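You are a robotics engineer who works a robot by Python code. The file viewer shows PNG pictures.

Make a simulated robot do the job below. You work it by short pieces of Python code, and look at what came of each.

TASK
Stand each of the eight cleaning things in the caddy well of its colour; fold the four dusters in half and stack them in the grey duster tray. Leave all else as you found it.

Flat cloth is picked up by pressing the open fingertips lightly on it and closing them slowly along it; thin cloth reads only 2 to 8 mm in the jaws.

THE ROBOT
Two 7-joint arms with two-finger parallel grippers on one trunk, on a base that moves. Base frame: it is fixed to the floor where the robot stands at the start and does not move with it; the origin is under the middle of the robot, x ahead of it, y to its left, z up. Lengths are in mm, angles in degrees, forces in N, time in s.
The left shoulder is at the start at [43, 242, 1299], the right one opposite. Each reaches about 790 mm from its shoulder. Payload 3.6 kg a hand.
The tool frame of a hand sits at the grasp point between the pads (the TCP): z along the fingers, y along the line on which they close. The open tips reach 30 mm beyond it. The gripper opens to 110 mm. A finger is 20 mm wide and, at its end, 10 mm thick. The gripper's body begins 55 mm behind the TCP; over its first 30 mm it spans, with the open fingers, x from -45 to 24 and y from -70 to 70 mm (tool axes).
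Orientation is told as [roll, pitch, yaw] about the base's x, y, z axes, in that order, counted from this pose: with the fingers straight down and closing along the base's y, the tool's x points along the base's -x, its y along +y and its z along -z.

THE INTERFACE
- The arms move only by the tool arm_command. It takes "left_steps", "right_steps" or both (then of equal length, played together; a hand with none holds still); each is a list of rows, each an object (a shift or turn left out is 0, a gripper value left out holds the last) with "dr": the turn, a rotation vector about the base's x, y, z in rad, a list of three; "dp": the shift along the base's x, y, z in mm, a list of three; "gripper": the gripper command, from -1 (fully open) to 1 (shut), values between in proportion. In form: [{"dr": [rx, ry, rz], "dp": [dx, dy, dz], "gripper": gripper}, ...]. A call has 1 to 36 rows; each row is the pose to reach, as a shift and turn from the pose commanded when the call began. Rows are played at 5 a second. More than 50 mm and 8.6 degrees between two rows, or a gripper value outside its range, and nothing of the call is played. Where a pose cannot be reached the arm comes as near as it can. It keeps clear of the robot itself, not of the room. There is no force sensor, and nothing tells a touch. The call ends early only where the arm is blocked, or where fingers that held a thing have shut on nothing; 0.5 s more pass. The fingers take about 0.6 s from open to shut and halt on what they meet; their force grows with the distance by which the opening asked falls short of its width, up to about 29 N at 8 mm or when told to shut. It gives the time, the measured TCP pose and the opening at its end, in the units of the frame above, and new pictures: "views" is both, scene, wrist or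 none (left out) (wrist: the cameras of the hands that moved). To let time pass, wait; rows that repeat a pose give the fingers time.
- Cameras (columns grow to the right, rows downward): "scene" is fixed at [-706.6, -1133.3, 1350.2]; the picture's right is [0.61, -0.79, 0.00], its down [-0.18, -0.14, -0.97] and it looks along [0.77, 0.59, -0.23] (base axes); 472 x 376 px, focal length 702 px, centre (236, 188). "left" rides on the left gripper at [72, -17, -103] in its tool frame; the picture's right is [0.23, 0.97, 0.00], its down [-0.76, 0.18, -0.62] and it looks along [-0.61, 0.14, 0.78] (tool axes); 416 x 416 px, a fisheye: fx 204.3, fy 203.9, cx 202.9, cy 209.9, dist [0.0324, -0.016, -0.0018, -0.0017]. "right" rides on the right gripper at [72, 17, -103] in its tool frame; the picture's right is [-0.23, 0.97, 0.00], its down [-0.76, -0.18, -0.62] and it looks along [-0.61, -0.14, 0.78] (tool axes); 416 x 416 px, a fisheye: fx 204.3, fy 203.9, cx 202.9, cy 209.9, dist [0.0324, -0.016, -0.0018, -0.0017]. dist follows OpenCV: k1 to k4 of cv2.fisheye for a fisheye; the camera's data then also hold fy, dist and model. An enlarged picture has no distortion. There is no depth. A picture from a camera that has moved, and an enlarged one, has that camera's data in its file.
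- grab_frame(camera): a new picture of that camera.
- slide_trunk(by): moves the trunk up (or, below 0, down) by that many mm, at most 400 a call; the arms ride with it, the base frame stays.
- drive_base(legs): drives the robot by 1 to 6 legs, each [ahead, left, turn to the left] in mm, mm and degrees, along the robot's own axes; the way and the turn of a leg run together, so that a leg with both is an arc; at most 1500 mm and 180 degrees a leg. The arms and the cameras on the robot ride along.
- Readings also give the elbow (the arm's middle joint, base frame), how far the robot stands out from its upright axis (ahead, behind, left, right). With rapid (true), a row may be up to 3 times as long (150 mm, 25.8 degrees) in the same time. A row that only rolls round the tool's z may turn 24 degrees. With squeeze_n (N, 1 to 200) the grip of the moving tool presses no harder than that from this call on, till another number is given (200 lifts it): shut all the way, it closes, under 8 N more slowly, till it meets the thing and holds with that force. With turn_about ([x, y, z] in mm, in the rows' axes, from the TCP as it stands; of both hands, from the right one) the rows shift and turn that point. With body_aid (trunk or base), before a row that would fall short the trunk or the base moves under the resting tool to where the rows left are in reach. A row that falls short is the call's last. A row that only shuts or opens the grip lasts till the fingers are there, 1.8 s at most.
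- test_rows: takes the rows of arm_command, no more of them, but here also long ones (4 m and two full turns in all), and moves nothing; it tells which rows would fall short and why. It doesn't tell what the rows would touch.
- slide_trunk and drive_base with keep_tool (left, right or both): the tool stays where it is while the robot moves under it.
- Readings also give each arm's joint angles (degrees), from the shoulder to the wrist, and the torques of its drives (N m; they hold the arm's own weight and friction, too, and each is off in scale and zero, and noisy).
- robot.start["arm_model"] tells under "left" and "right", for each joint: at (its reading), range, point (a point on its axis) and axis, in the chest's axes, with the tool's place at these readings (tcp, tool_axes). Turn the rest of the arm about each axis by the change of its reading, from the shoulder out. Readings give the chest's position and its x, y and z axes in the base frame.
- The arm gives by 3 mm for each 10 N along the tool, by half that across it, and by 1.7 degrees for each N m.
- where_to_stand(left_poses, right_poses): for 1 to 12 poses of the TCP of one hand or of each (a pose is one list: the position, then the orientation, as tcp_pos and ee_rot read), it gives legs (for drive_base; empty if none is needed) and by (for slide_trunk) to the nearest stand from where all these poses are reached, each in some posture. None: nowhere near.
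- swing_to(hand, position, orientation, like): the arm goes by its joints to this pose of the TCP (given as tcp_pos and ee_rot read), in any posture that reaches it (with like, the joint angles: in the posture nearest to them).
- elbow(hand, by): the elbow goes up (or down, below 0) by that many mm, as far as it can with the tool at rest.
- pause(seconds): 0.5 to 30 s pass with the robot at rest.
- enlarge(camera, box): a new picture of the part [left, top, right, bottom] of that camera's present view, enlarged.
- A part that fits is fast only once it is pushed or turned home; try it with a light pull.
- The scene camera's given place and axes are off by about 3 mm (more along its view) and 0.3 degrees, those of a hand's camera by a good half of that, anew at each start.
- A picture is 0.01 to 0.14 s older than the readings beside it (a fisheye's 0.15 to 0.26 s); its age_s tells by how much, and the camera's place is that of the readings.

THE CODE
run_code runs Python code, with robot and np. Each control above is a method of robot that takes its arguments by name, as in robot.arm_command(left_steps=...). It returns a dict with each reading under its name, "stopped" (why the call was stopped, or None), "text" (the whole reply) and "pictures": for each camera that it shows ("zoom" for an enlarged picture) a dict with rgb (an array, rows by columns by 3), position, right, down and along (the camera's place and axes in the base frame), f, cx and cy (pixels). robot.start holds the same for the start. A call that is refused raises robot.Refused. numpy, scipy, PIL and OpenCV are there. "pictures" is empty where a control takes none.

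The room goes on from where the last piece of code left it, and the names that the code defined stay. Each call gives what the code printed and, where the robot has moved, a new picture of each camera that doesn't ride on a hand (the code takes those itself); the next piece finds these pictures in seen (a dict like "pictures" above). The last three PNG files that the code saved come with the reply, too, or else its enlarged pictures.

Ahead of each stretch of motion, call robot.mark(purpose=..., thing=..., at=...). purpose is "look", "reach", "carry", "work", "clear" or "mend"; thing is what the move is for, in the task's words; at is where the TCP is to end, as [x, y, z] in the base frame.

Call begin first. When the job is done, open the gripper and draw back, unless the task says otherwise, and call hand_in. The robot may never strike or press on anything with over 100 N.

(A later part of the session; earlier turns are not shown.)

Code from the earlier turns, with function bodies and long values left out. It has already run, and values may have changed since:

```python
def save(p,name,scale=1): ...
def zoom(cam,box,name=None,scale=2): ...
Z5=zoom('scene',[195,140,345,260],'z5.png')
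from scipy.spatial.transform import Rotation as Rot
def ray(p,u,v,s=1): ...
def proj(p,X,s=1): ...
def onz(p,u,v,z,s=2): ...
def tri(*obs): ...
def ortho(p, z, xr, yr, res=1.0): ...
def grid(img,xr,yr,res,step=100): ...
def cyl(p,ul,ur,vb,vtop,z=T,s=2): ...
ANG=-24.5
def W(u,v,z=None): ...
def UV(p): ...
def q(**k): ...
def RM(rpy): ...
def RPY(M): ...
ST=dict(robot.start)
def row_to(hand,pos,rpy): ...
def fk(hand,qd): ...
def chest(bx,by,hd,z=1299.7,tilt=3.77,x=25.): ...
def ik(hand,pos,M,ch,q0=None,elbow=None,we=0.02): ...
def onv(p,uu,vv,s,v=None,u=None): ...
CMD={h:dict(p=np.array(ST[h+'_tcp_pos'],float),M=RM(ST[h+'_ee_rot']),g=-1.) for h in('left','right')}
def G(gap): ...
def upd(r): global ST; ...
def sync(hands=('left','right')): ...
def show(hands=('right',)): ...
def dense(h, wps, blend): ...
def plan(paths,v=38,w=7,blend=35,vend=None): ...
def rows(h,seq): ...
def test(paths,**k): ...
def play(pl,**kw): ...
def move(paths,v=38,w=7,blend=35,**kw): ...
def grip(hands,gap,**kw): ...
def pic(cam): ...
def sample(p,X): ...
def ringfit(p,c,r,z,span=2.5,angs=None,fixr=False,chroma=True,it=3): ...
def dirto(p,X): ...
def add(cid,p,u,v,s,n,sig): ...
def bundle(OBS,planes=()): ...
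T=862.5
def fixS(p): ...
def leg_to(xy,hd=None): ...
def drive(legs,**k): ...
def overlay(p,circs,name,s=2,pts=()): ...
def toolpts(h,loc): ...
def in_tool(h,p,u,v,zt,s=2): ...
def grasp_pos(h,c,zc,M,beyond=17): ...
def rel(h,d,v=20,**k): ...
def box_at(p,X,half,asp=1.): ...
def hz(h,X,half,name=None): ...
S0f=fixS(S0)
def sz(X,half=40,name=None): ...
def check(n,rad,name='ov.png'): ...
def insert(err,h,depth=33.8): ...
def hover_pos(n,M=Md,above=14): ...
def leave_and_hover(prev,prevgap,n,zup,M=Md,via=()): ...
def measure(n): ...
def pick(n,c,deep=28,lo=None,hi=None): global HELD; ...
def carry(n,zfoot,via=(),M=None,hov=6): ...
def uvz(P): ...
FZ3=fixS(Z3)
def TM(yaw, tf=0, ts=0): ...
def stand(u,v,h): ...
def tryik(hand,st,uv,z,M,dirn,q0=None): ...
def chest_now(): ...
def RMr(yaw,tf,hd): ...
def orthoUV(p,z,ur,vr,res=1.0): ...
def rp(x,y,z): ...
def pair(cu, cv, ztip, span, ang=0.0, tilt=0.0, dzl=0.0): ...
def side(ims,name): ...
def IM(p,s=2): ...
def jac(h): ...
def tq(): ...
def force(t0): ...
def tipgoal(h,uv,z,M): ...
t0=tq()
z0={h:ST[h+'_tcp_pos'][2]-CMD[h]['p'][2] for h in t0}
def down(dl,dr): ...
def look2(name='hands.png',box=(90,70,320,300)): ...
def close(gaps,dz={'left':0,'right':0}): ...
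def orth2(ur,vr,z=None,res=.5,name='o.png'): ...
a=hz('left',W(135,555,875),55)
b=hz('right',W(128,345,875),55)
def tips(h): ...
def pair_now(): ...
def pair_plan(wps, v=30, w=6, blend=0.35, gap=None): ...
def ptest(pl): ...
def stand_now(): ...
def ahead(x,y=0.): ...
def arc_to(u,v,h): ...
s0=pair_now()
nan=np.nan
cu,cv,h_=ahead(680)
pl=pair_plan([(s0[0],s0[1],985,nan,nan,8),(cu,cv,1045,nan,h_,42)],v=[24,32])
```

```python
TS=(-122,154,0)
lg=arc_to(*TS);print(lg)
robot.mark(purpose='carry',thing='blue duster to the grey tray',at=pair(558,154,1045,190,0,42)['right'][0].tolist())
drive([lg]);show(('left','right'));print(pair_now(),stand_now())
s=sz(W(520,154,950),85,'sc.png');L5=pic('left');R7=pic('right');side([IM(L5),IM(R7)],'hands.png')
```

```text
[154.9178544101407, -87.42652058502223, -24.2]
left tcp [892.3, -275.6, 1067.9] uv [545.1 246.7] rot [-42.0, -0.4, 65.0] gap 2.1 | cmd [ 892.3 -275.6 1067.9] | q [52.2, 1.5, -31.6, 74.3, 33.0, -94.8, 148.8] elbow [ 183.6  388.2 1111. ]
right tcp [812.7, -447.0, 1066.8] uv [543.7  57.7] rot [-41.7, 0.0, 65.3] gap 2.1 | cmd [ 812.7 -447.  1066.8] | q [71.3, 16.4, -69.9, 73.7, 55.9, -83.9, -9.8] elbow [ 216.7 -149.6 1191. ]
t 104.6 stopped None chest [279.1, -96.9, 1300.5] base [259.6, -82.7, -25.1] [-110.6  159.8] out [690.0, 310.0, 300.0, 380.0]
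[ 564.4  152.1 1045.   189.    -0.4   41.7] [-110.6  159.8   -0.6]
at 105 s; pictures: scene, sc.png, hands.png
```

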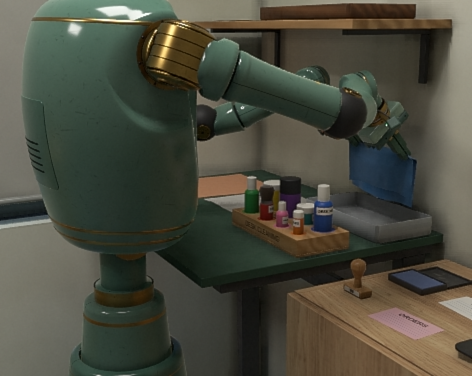

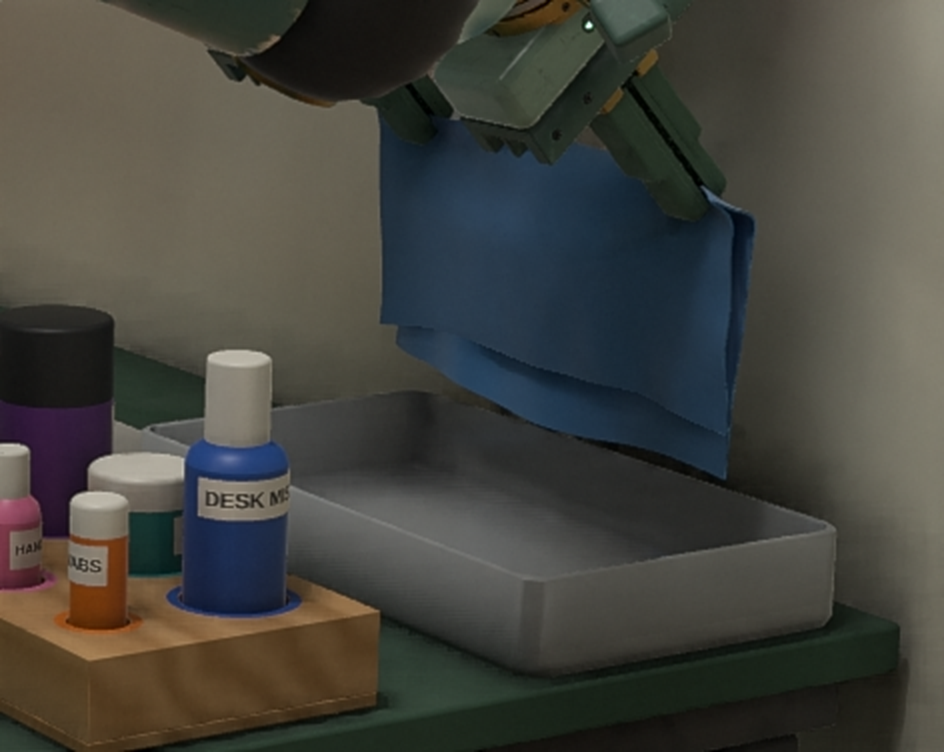

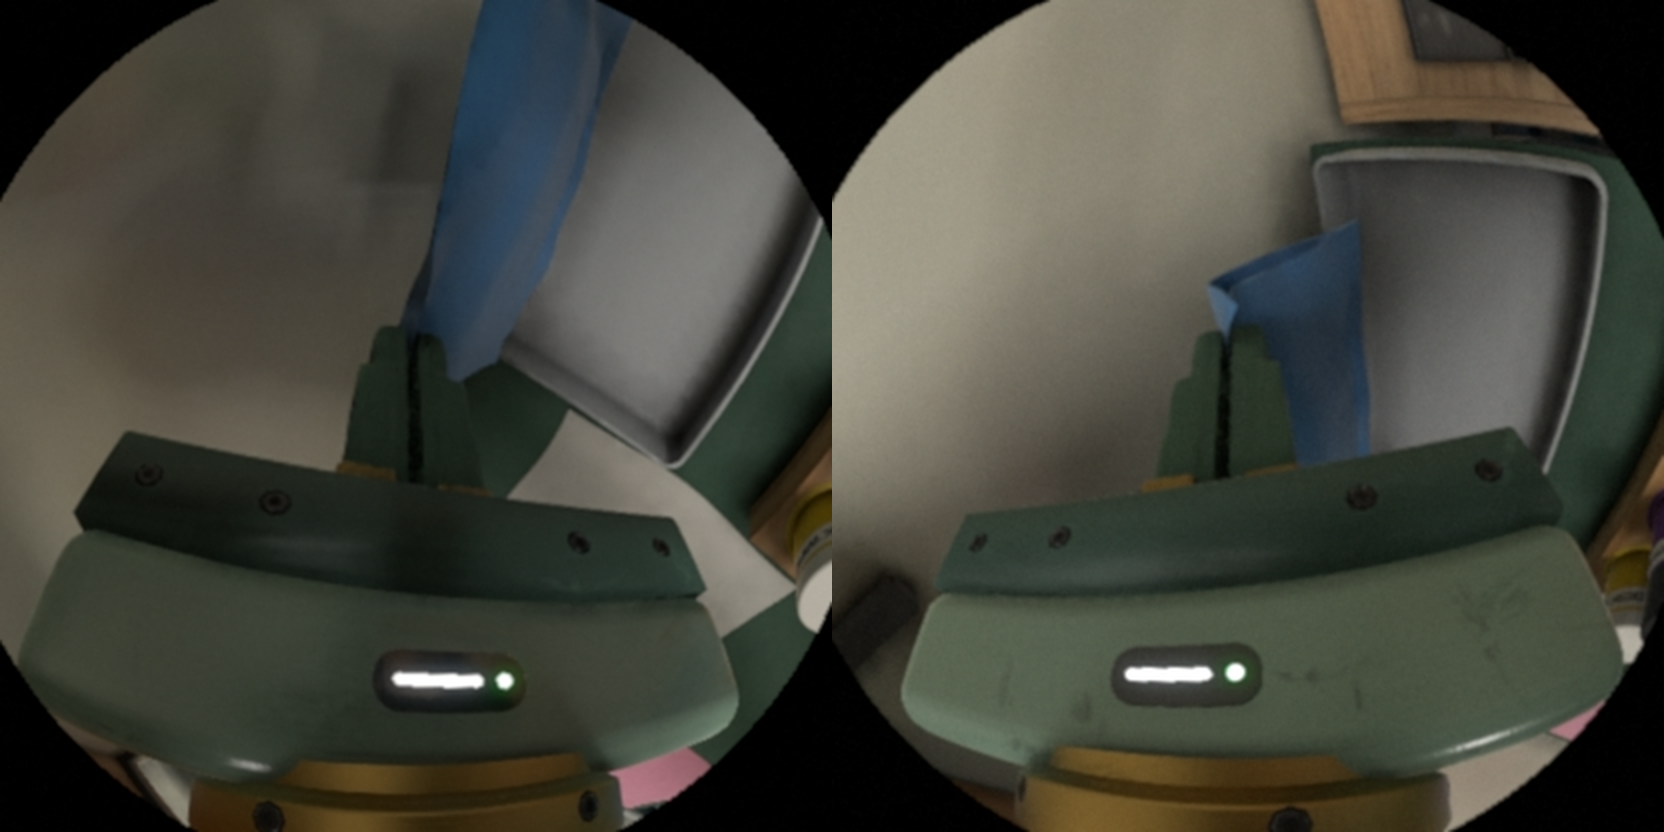

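```python
ur=(400,660);vr=(-30,340)
side([grid(orthoUV(p,905,ur,vr,.5),ur,vr,.5,50) for p in(L5,R7)],'o.png')
X,res=tri((R7,1358-832,221,2),(s,728,434,2));print('near flap right corner',uvz(X),res)
X,res=tri((L5,498,360,2),(s,381,323,2));print('near flap left corner',uvz(X),res)
print('far flap right corner',onv(s,725,479,2,v=30),'left',onv(s,397,345,2,v=272),'near left',onv(s,381,323,2,v=272))
s3=sz(W(545,30,980),45,'sc.png')
```

```text
near flap right corner [562.2  34.3 944.9] [1.6 1.6]
near flap left corner [567.7 281.9 946. ] [0.9 0.9]
far flap right corner [560.1  30.  926.6] left [569.  272.  936.9] near left [559.1 272.  948.8]
at 106 s; pictures: o.png, sc.png
```

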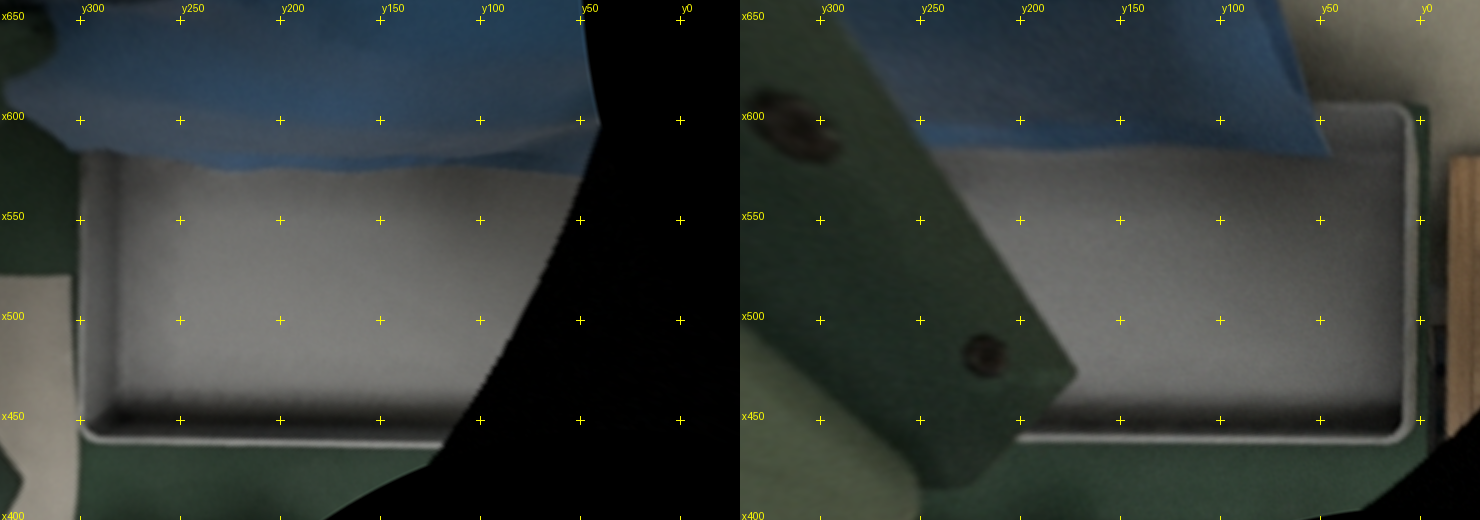

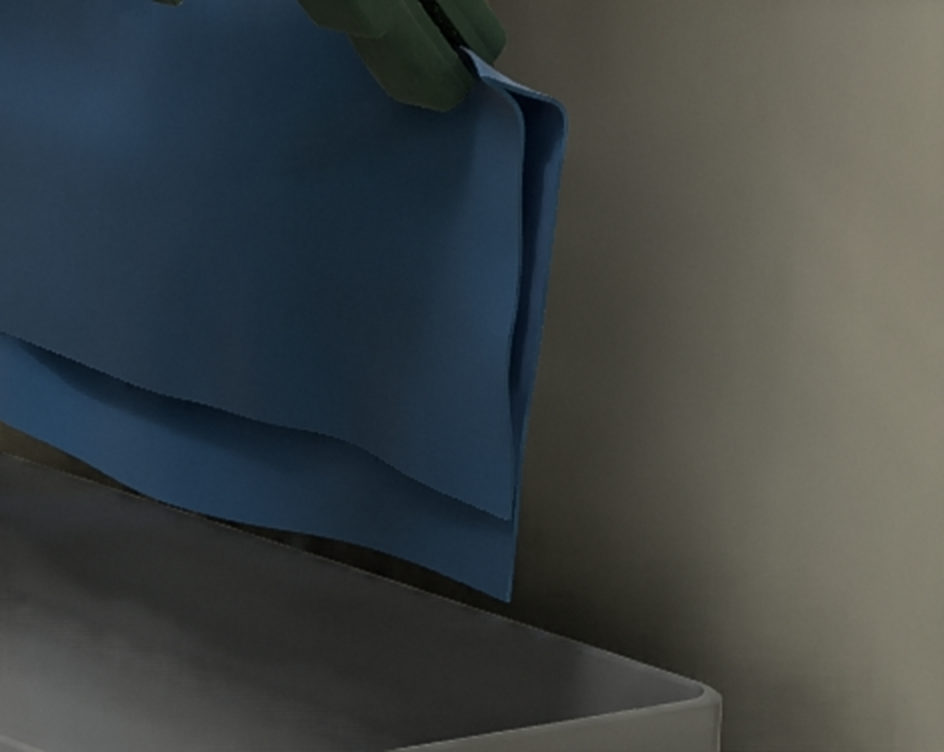

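```python
print('table back right',uvz(onz(R7,1312-832,147,T)),uvz(onz(FZ3,900,464,T)))
print('room corner',uvz(onz(fixS(Z5),420,186,T)))
Zw=sz(W(640,0,880),30,'sc.png')
Rw=zoom('right',[190,30,310,150],'rw.png')
def lay(cv,dz=0.,uend=474):
    a=[(622,cv,1035,nan,0,47),(623,cv,987,nan,0,49)]
    b=[(600,cv,984,nan,0,46),(565,cv,972,nan,0,41),(538,cv,944,nan,0,36),(522,cv,903+dz,nan,0,32),(uend,cv,889+dz,nan,0,22)]
    return a,b
a,b=lay(147)
pl=pair_plan(a+b,v=[25,20,16,16,16,16,14]);ptest(pl)
```

```text
table back right [633.1  -1.2 862.5] [625.8 -10.4 862.5]
room corner [631.9 864.9 862.5]
Traceback (most recent call last):
  File "code61", line 4, in <module>
    Zw=sz(W(640,0,880),30,'sc.png')
  File "code22", line 14, in sz
    b=box_at(S0f,X,half,0.8);return fixS(zoom('scene',[int(round(x)) for x in b],name))
                                         ~~~~^^^^^^^^^^^^^^^^^^^^^^^^^^^^^^^^^^^^^^^^^
  File "code2", line 3, in zoom
    p=robot.enlarge(camera=cam,box=box)['pictures']['zoom']
      ~~~~~~~~~~~~~^^^^^^^^^^^^^^^^^^^^
Refused: 475 is not a number from 0 to 472
at 106 s; pictures: none, as the robot has not moved
```

```python
def sz(X,half=40,name=None):
    b=np.array(box_at(S0f,X,half,0.8));b[[0,2]]-=max(0,b[2]-472);b[[1,3]]-=max(0,b[3]-376)
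    return fixS(zoom('scene',[int(np.clip(round(x),0,472)) for x in b],name))
Zw=sz(W(640,0,860),45,'sc.png')
Rw=zoom('right',[190,30,310,150],'rw.png')
def lay(cv,dz=0.,uend=474):
    a=[(620,cv,1035,nan,0,47),(621,cv,987,nan,0,49)]
    b=[(600,cv,984,nan,0,46),(565,cv,972,nan,0,41),(538,cv,944,nan,0,36),(522,cv,903+dz,nan,0,32),(uend,cv,889+dz,nan,0,22)]
    return a,b
a,b=lay(147)
pl=pair_plan(a+b,v=[25,20,16,16,16,16,14]);ptest(pl)
print('wall foot',[uvz(onz(R7,u-832,v,0)) for u,v in((1345,128),)])
```

```text
test 17 every row is in reach
wall foot [array([1062. ,   -7.5,    0. ])]
at 106 s; pictures: scene, sc.png, rw.png
```

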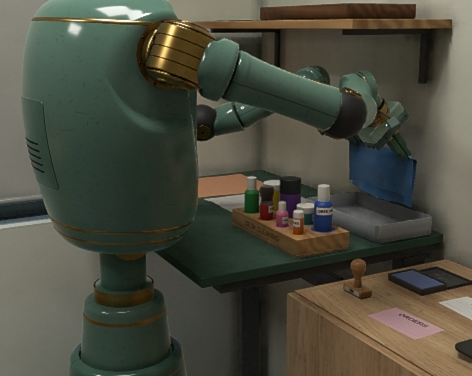

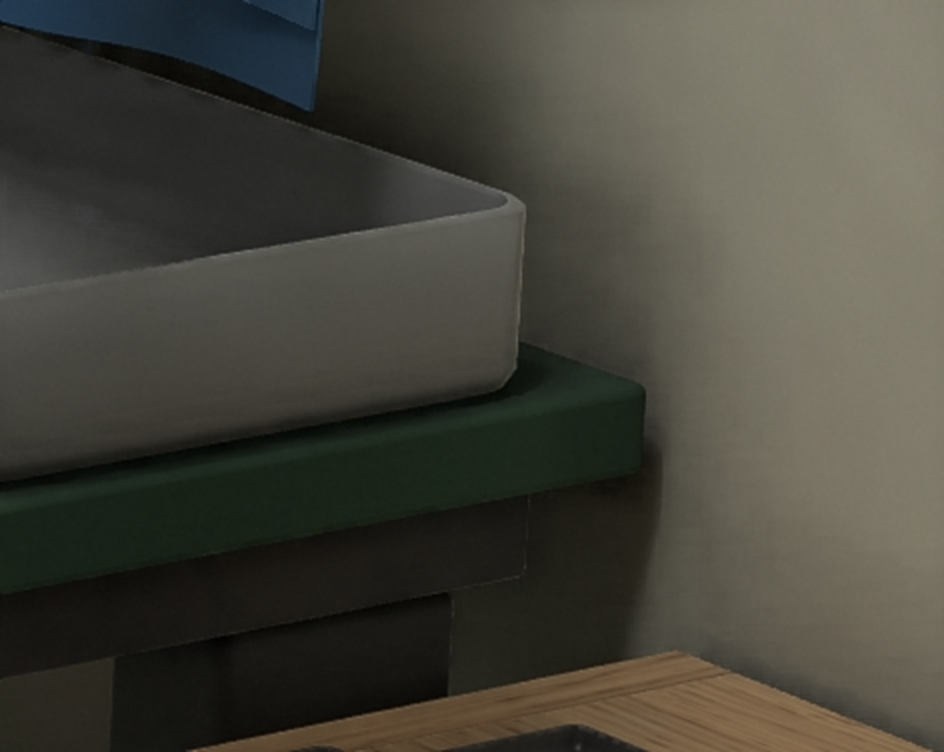

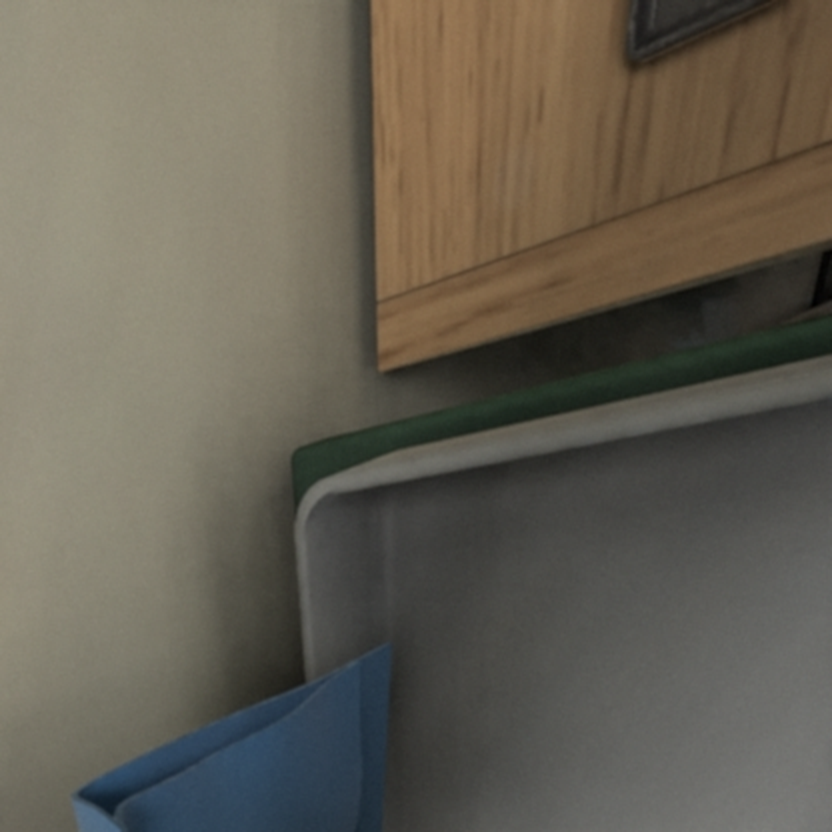

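```python
pl=pair_plan(a+b[:2],v=[25,20,16,16])
robot.mark(purpose='carry',thing='lay the folded blue duster in the grey tray',at=pair(474,147,889,189,0,22)['right'][0].tolist())
play(pl);show(('left','right'))
s=sz(W(560,100,920),55,'sc.png');side([IM(pic('left')),IM(pic('right'))],'hands.png')
```

```text
left tcp [890.5, -279.2, 995.5] uv [544.9 242.6] rot [-41.1, -0.1, 65.5] gap 2.1 | cmd [ 890.4 -280.4  994.6] | q [49.0, 1.4, -35.4, 66.1, 26.8, -81.6, 147.6] elbow [ 171.8  387.2 1097.1]
right tcp [811.2, -450.3, 994.8] uv [543.7  54.1] rot [-41.3, 0.1, 65.6] gap 2.1 | cmd [ 812.  -452.4  994.6] | q [65.3, 14.8, -71.4, 66.9, 47.7, -73.1, -13.3] elbow [ 204.9 -140.6 1161.1]
t 108.4 stopped None chest [278.8, -95.5, 1300.9] base [259.5, -82.5, -25.1] [-110.8  160. ] out [690.0, 310.0, 310.0, 370.0]
at 108 s; pictures: scene, sc.png, hands.png
```

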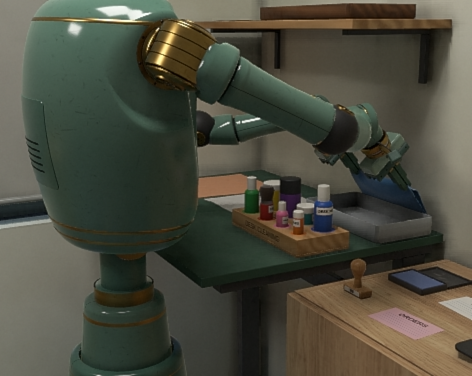

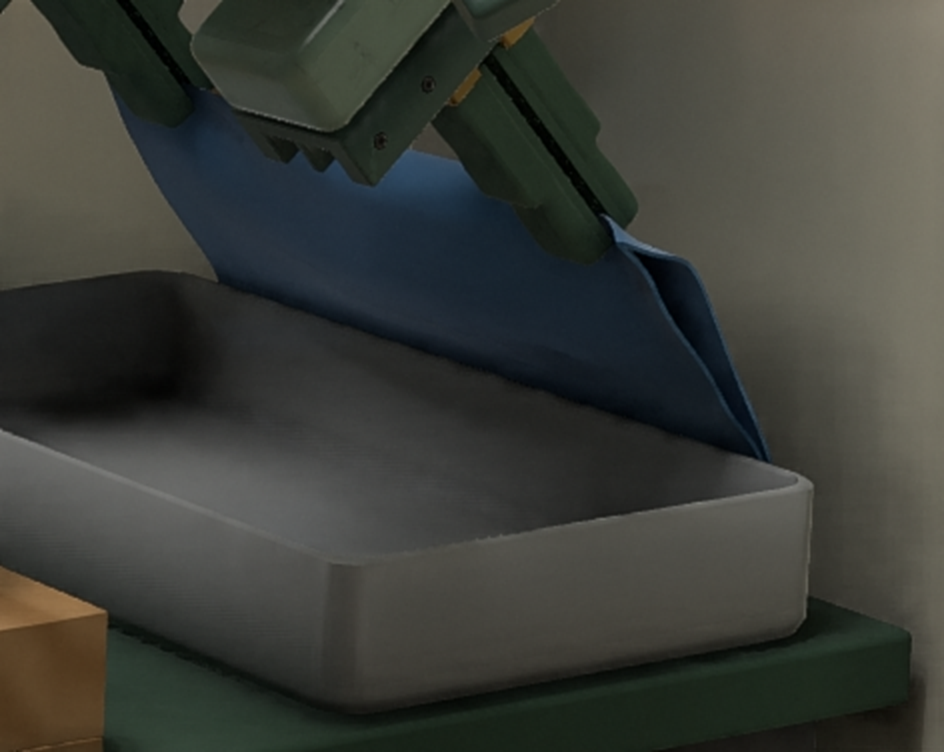

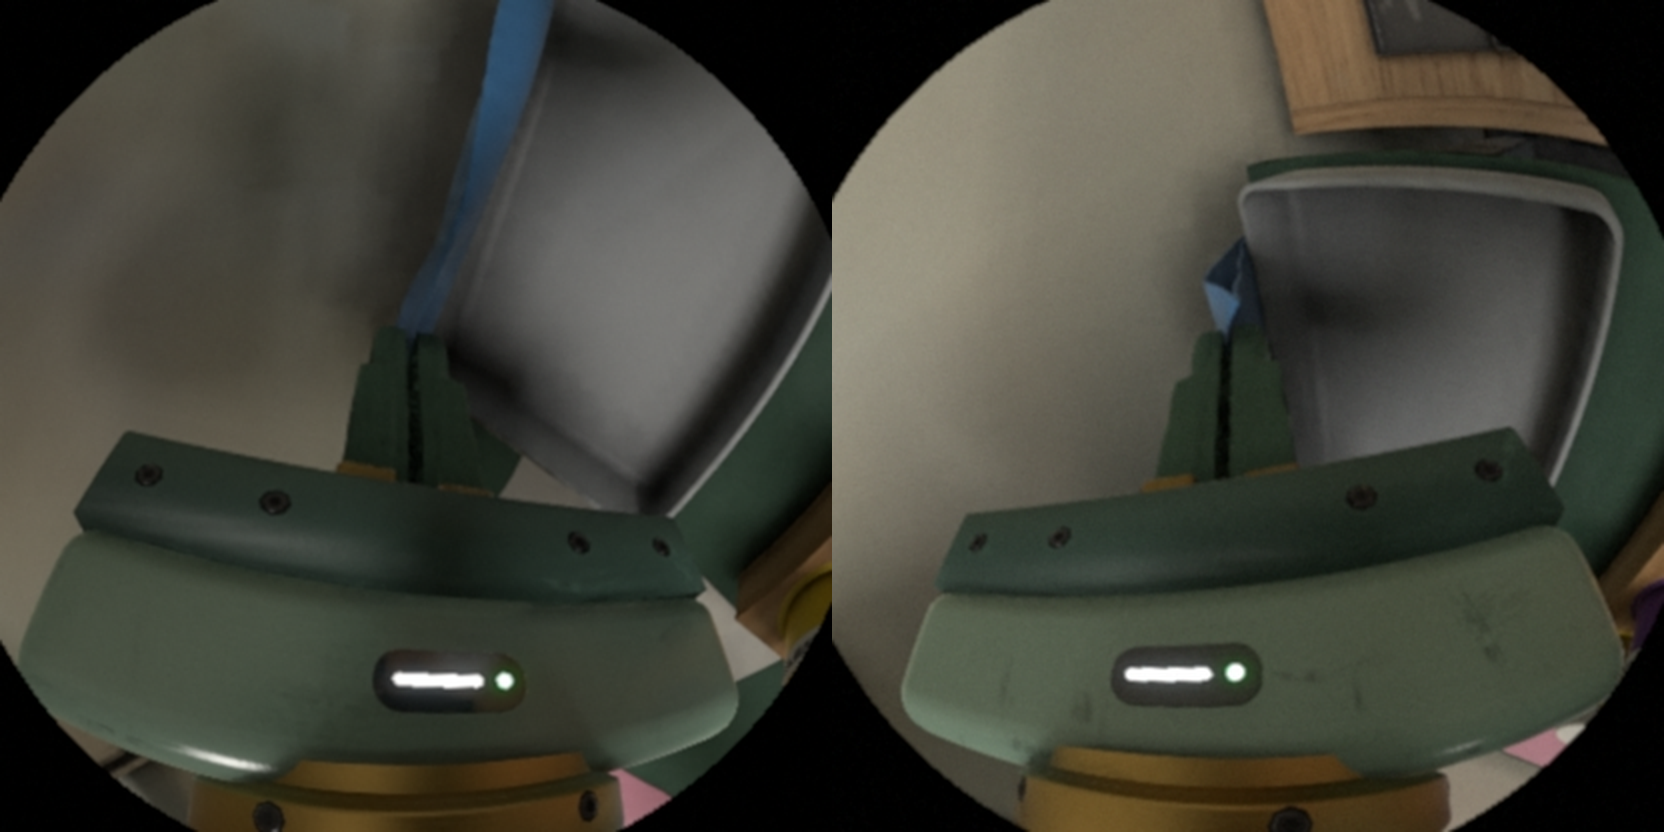

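```python
pl=pair_plan(b[2:],v=[16,16,13])
play(pl);show(('left','right'))
s=sz(W(520,130,900),65,'sc.png');a_,b_=pic('left'),pic('right');side([IM(a_),IM(b_)],'hands.png')
side([grid(orthoUV(p,867,(400,660),(-30,340),.5),(400,660),(-30,340),.5,50) for p in(a_,b_)],'o.png')
```

```text
left tcp [814.8, -245.0, 917.4] uv [461.9 242.4] rot [-22.1, -0.2, 65.6] gap 2.1 | cmd [ 815.3 -246.1  916.8] | q [39.8, -0.4, -30.9, 70.2, 37.1, -99.5, 150.3] elbow [ 137.3  378.8 1062. ]
right tcp [736.3, -417.7, 917.1] uv [462.1  52.7] rot [-22.2, 0.1, 65.7] gap 2.1 | cmd [ 736.9 -418.1  916.8] | q [59.6, 16.6, -72.6, 70.8, 63.8, -84.5, -12.0] elbow [ 188.3 -150.5 1133.9]
t 111.6 stopped None chest [278.8, -95.4, 1300.5] base [259.4, -82.5, -25.1] [-110.9  159.9] out [610.0, 310.0, 300.0, 380.0]
at 112 s; pictures: scene, sc.png, hands.png, o.png
```

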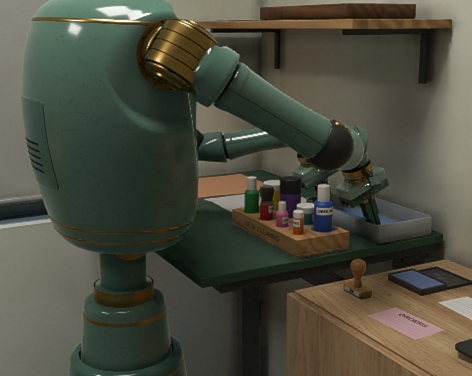

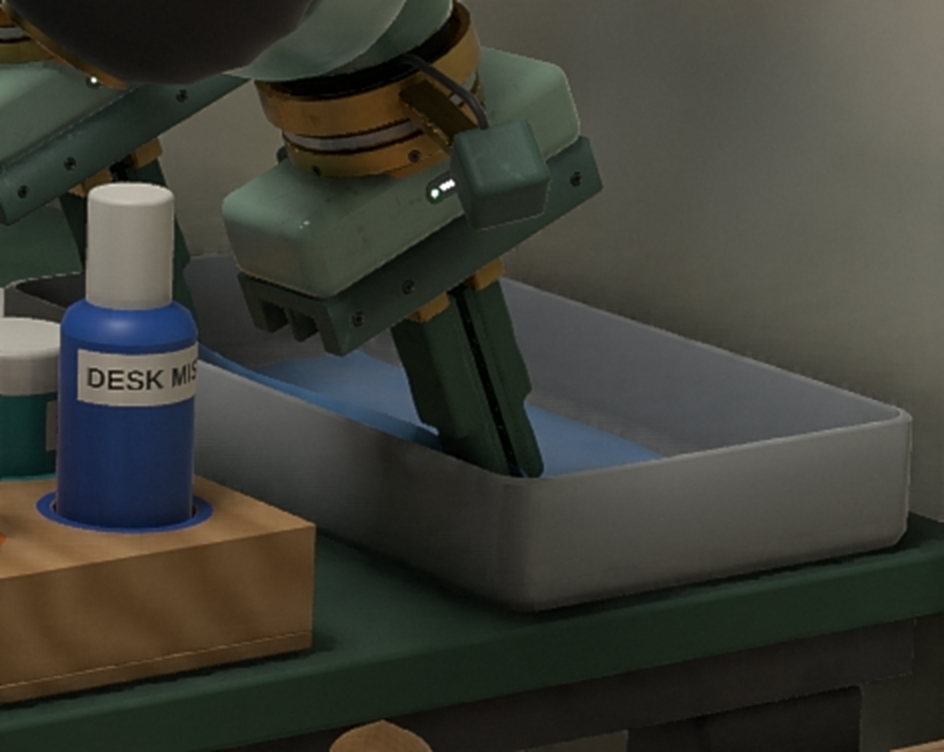

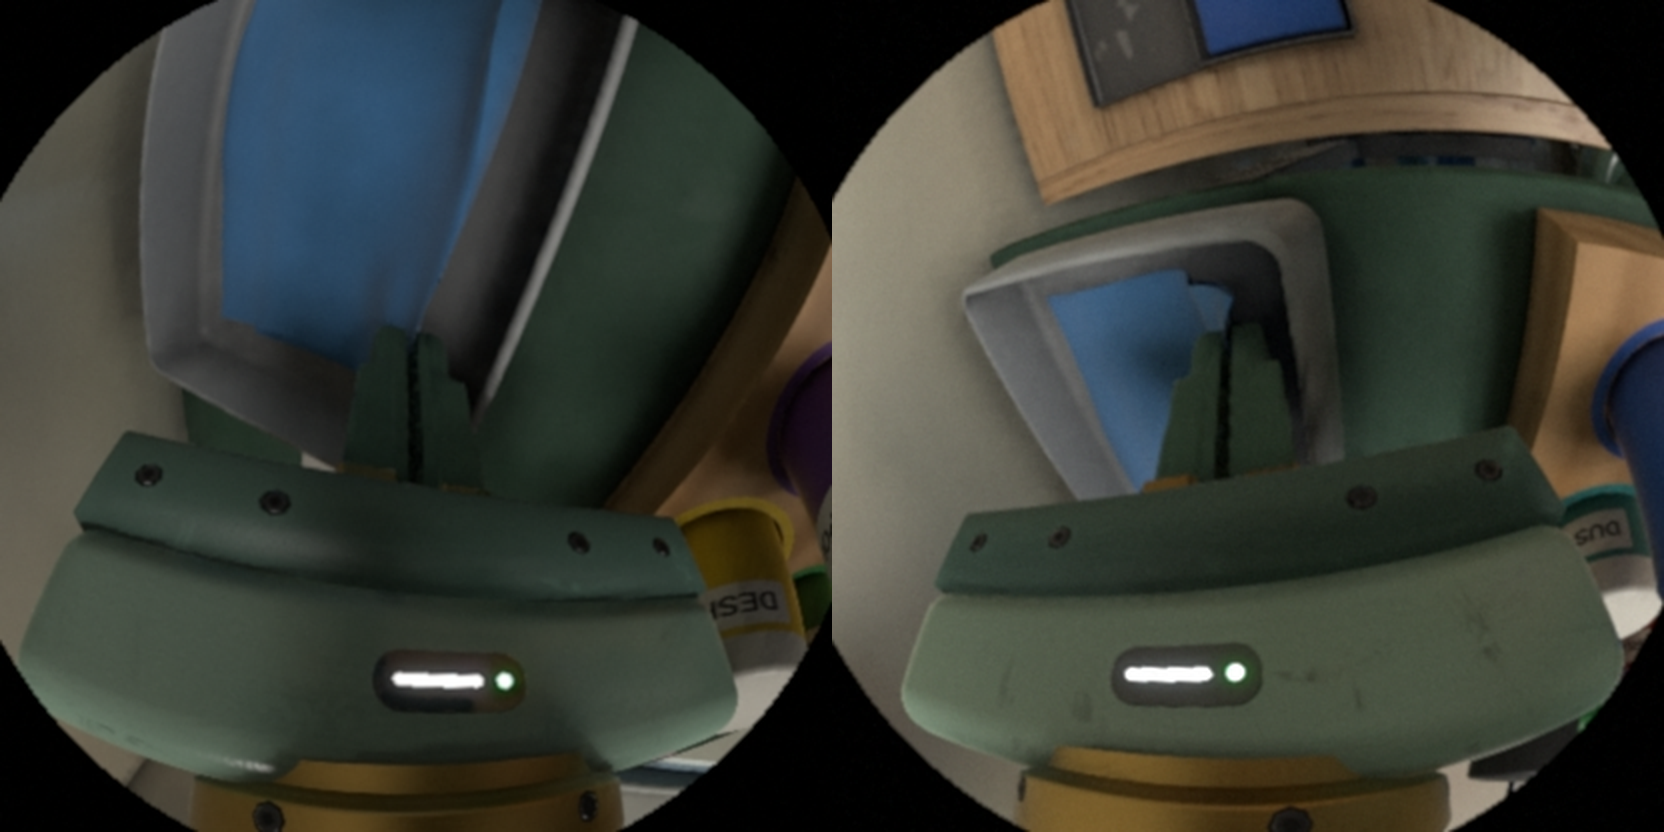

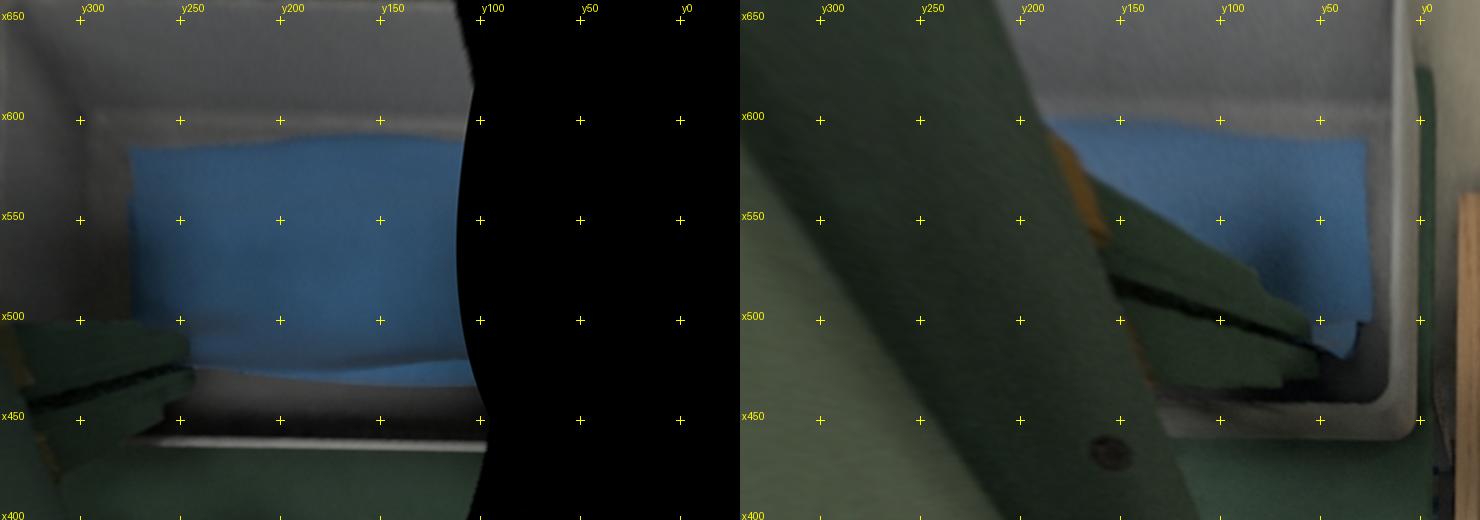

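```python
def release(name,cv_next,span_next):
    s0=pair_now()
    robot.mark(purpose='clear',thing=name,at=pair(470,cv_next,950,span_next,0,14)['right'][0].tolist())
    grip(['left','right'],16)
    pl=pair_plan([(s0[0]-9,s0[1],s0[2]+28,nan,0,21,17),(470,cv_next,950,span_next,0,14,60)],v=[14,22])
    play(pl);show(('left','right'))
def tray_look():
    s=sz(W(520,130,900),65,'sc.png');a_,b_=pic('left'),pic('right');side([IM(a_),IM(b_)],'hands.png')
    side([grid(orthoUV(p,868,(400,660),(-30,340),.5),(400,660),(-30,340),.5,50) for p in(a_,b_)],'o.png')
release('blue duster',160,192);tray_look()
```

```text
left tcp [821.2, -231.9, 978.7] uv [462.3 256.9] rot [-13.9, 0.1, 65.5] gap 60.3 | cmd [ 821.2 -232.9  979.1] | q [45.1, -4.0, -21.5, 71.6, 48.6, -122.2, 154.4] elbow [ 158.6  363.6 1085. ]
right tcp [741.5, -406.5, 979.5] uv [462.2  65. ] rot [-14.4, -0.1, 65.8] gap 60.3 | cmd [ 741.6 -407.7  979.1] | q [66.1, 14.2, -69.0, 69.7, 80.2, -99.8, -9.7] elbow [ 207.9 -138.2 1166. ]
t 114.4 stopped None chest [278.7, -95.4, 1301.1] base [259.4, -82.5, -25.1] [-110.9  159.9] out [620.0, 310.0, 300.0, 370.0]
at 114 s; pictures: scene, sc.png, hands.png, o.png
```

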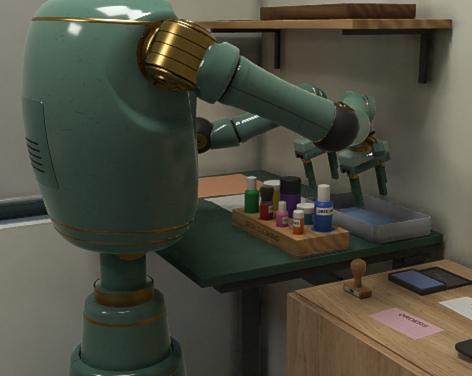

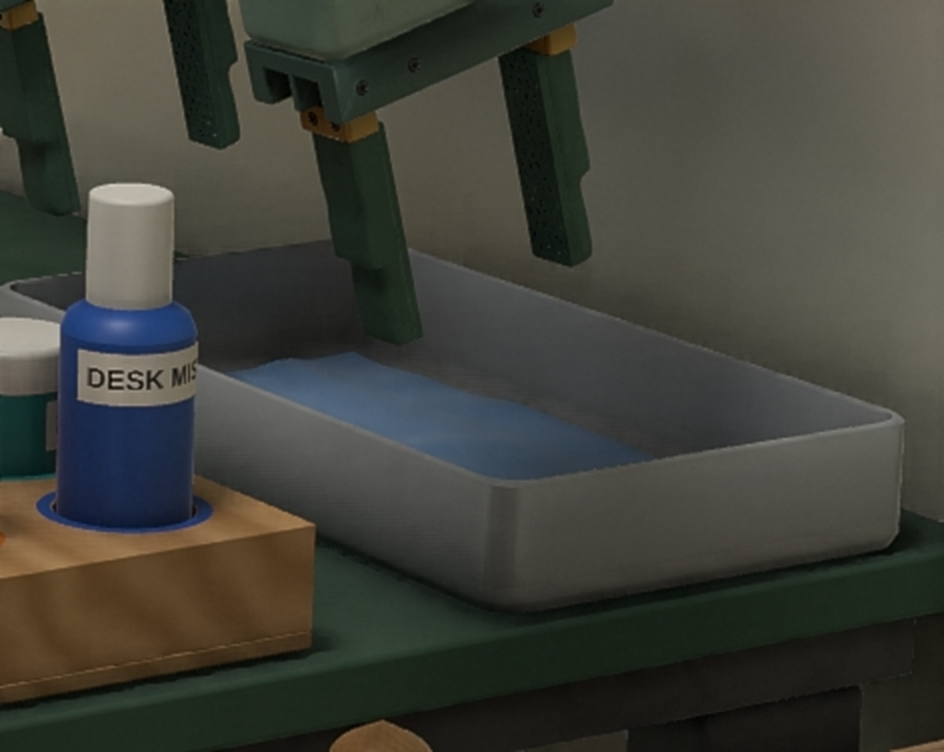

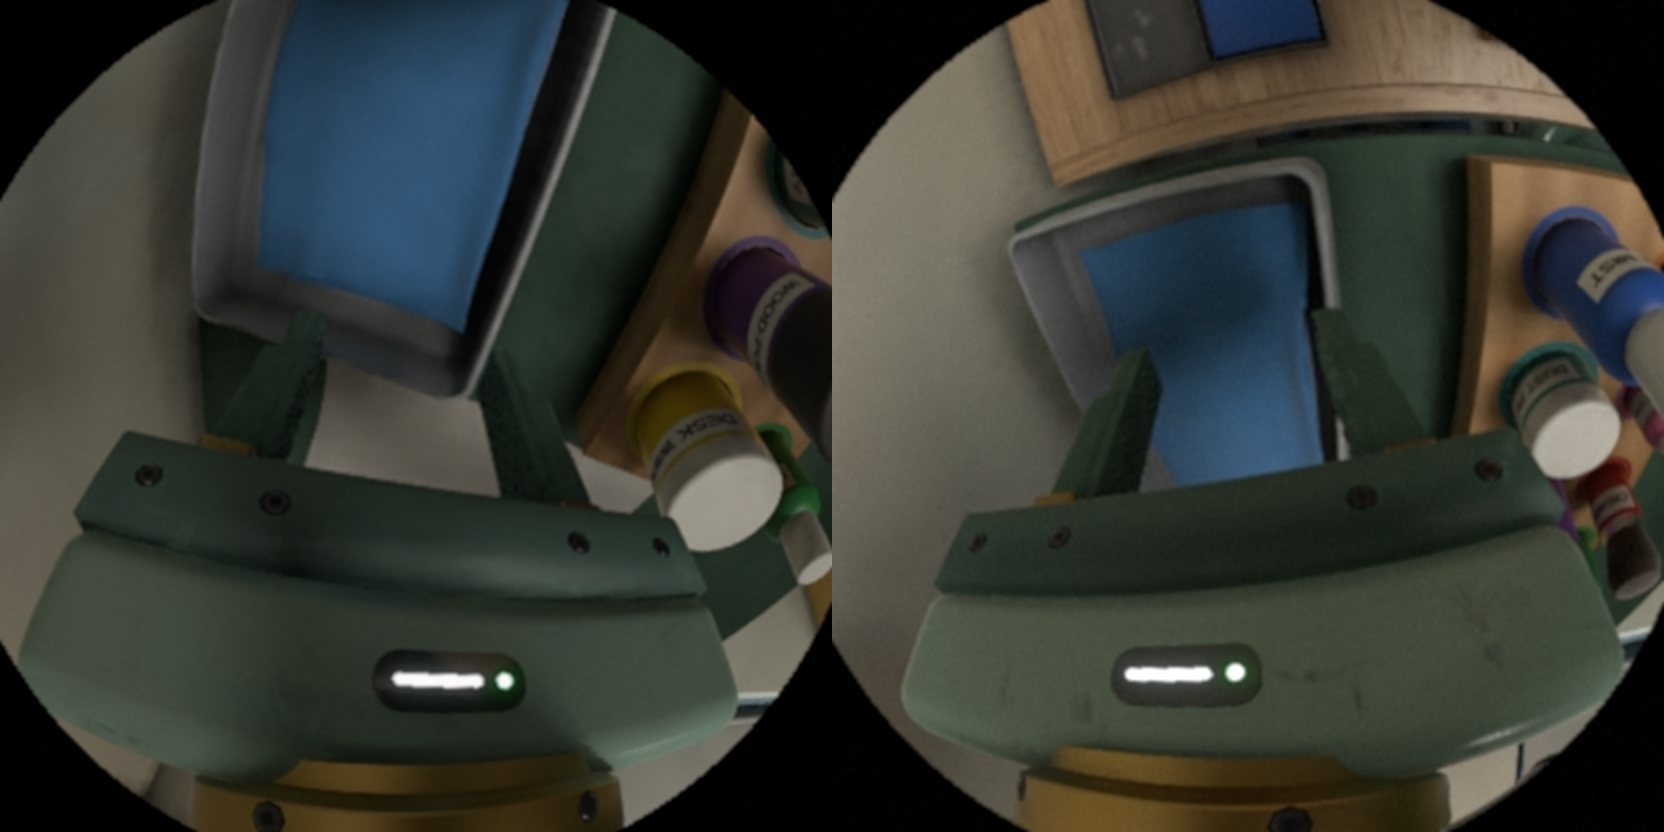

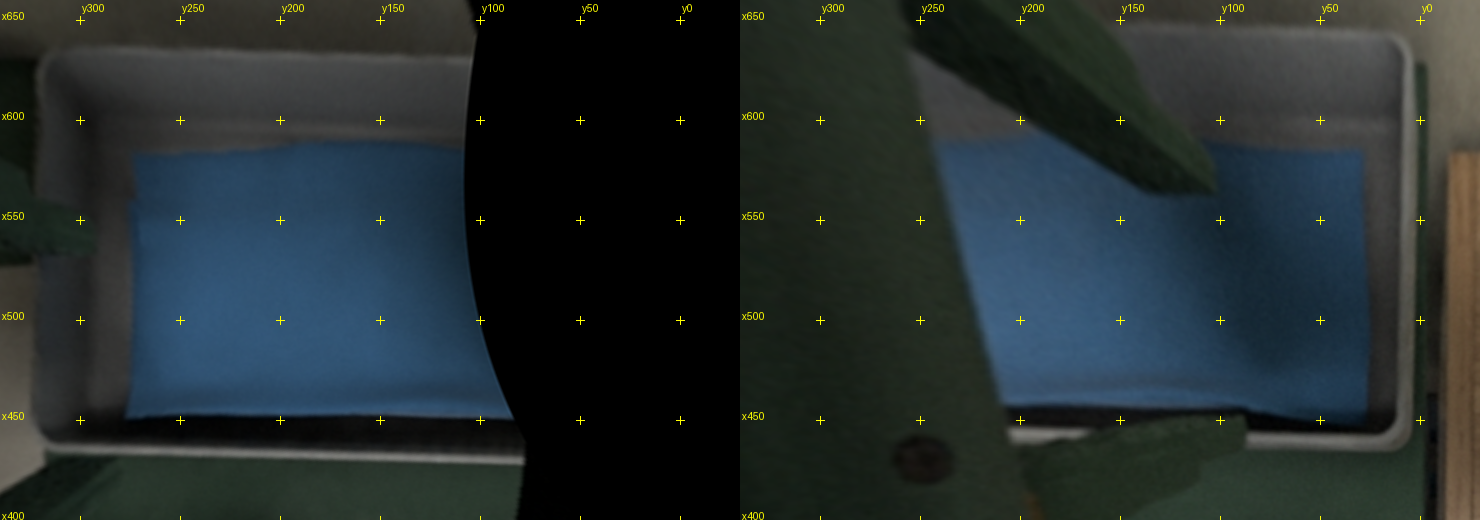

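```python
print('near rim now',uvz(onz(pic('left'),600,50,905)),uvz(onz(pic('left'),490,350,905)))
lg=leg_to(W(-114,440),ANG);print(lg)
Pd=pair(409,455,862,192,0,0)
robot.mark(purpose='reach',thing='white duster',at=Pd['right'][0].tolist())
drive([lg]);print(stand_now(),pair_now())
pl=pair_plan([(409,455,905,192,0,0,32)],v=25)
if ptest(pl):
    play(pl);show(('left','right'))
    a_,b_=orth2((240,590),(280,650),z=T+.5);s=sz(W(403,455,900),70,'sc.png')
```

```text
near rim now [434.5 119.9 905. ] [436.9 265.1 905. ]
[-6.03446441728889, 280.0429661479306, 0.6000000000000014]
[-113.1  441.1    0.1] [465.5 452.2 950.4 192.1   0.2  14.1]
test 5 every row is in reach
left tcp [894.5, 57.3, 935.2] uv [409.  550.5] rot [-0.2, 0.0, 65.5] gap 32.1 | cmd [894.7  57.8 935. ] | q [41.0, -7.5, -15.3, 68.8, 53.9, -135.2, 158.3] elbow [ 136.5  635.9 1071.9]
right tcp [815.1, -116.7, 935.7] uv [408.9 359.2] rot [-0.3, 0.0, 65.3] gap 32.1 | cmd [ 815.  -116.9  935. ] | q [62.9, 12.4, -69.8, 66.0, 91.4, -107.1, -7.2] elbow [ 198.1  160.7 1149.1]
t 119.1 stopped None chest [393.8, 167.6, 1300.9] base [373.9, 174.0, -24.4] [-113.1  440.8] out [580.0, 310.0, 300.0, 360.0]
at 119 s; pictures: scene, o.png, sc.png
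```

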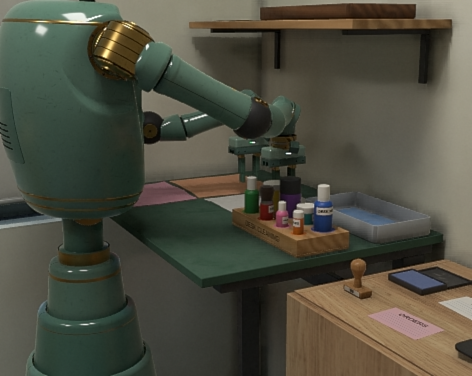

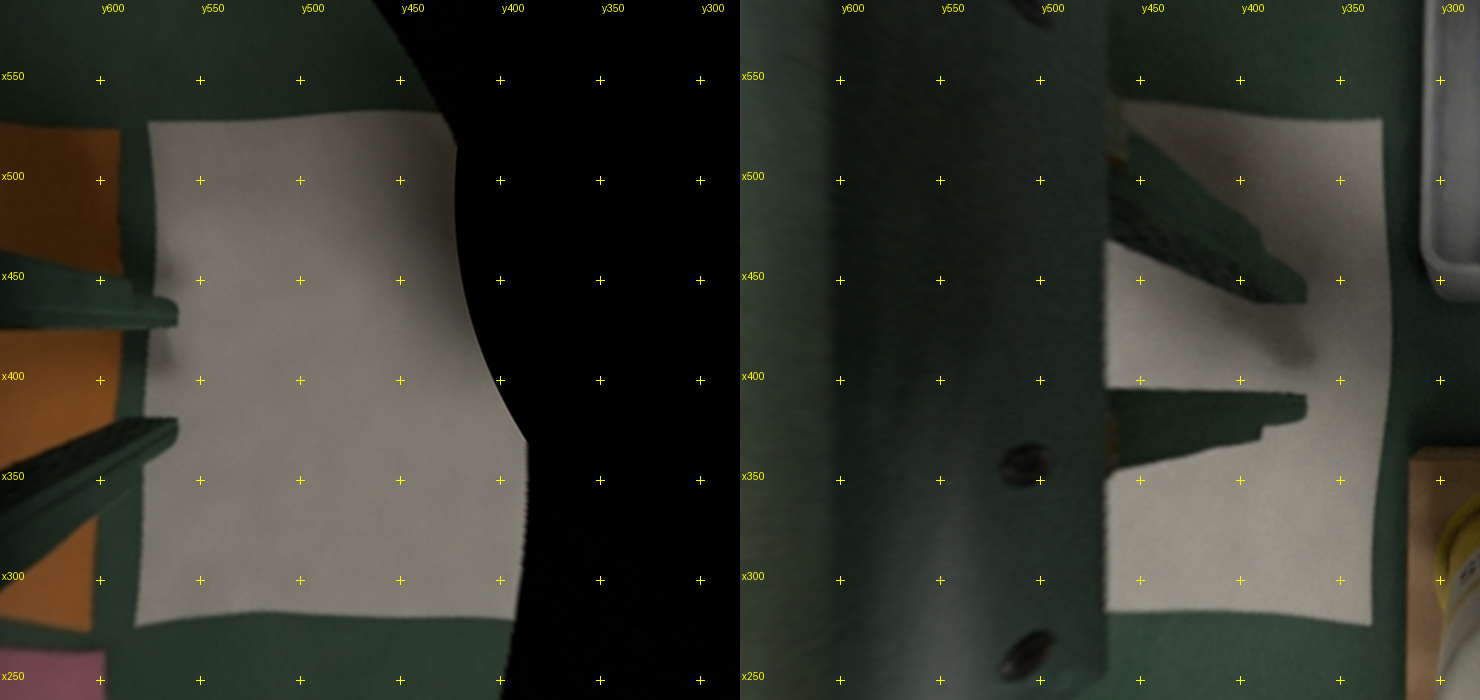

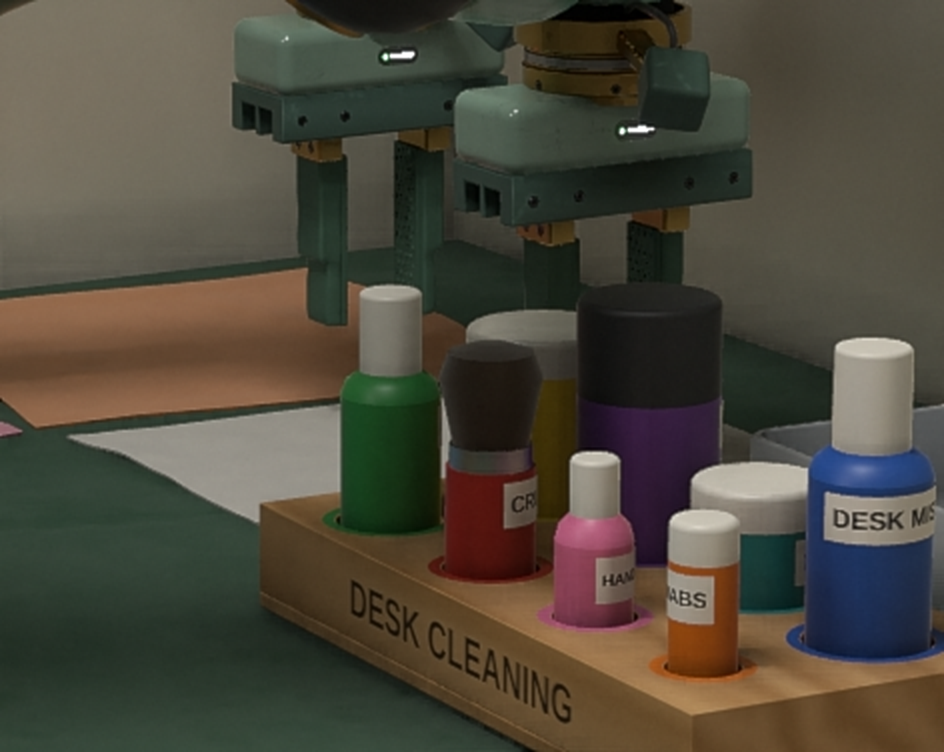

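```python
def touch(uvl,uvr,ang,gap,zl=857.,zr=859.):
    global t0,z0
    t0=tq();z0={h:ST[h+'_tcp_pos'][2]-CMD[h]['p'][2] for h in t0};M=TM(90+ang)
    gl=tipgoal('left',uvl,zl,M);gr=tipgoal('right',uvr,zr,M)
    move({'left':[(gl+[0,0,22],M,gap),(gl+[0,0,10],),(gl,)],'right':[(gr+[0,0,22],M,gap),(gr+[0,0,10],),(gr,)]},v=[22,10,5],blend=4);show(('left','right'));return press()
def press():
    d={h:round(ST[h+'_tcp_pos'][2]-CMD[h]['p'][2]-z0[h],1) for h in t0};print('give',d,'force',force(t0));return d
d=touch((413.5,549),(413.5,354),0,27)
a_,b_=orth2((240,590),(280,650),z=T+.5)
```

```text
left tcp [897.9, 53.8, 890.6] uv [413.6 548.7] rot [-0.2, -0.3, 65.5] gap 26.0 | cmd [897.5  54.1 887. ] | q [41.9, -5.4, -20.1, 59.4, 48.8, -119.8, 151.2] elbow [ 140.4  644.1 1073.9]
right tcp [815.9, -121.0, 892.2] uv [411.5 355.7] rot [0.0, 0.1, 65.6] gap 26.9 | cmd [ 815.9 -121.3  889. ] | q [60.0, 9.6, -69.9, 57.6, 85.7, -99.7, -15.3] elbow [ 191.7  175.2 1135. ]
t 120.7 stopped None chest [393.0, 168.0, 1300.8] base [373.9, 174.0, -24.4] [-113.1  440.8] out [590.0, 310.0, 300.0, 340.0]
give {'left': np.float64(3.4), 'right': np.float64(2.5)} force {'left': array([1.6, 0.2, 4.6]), 'right': array([-4.2, -0.9, 10.7])}
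at 121 s; pictures: scene, o.png
```

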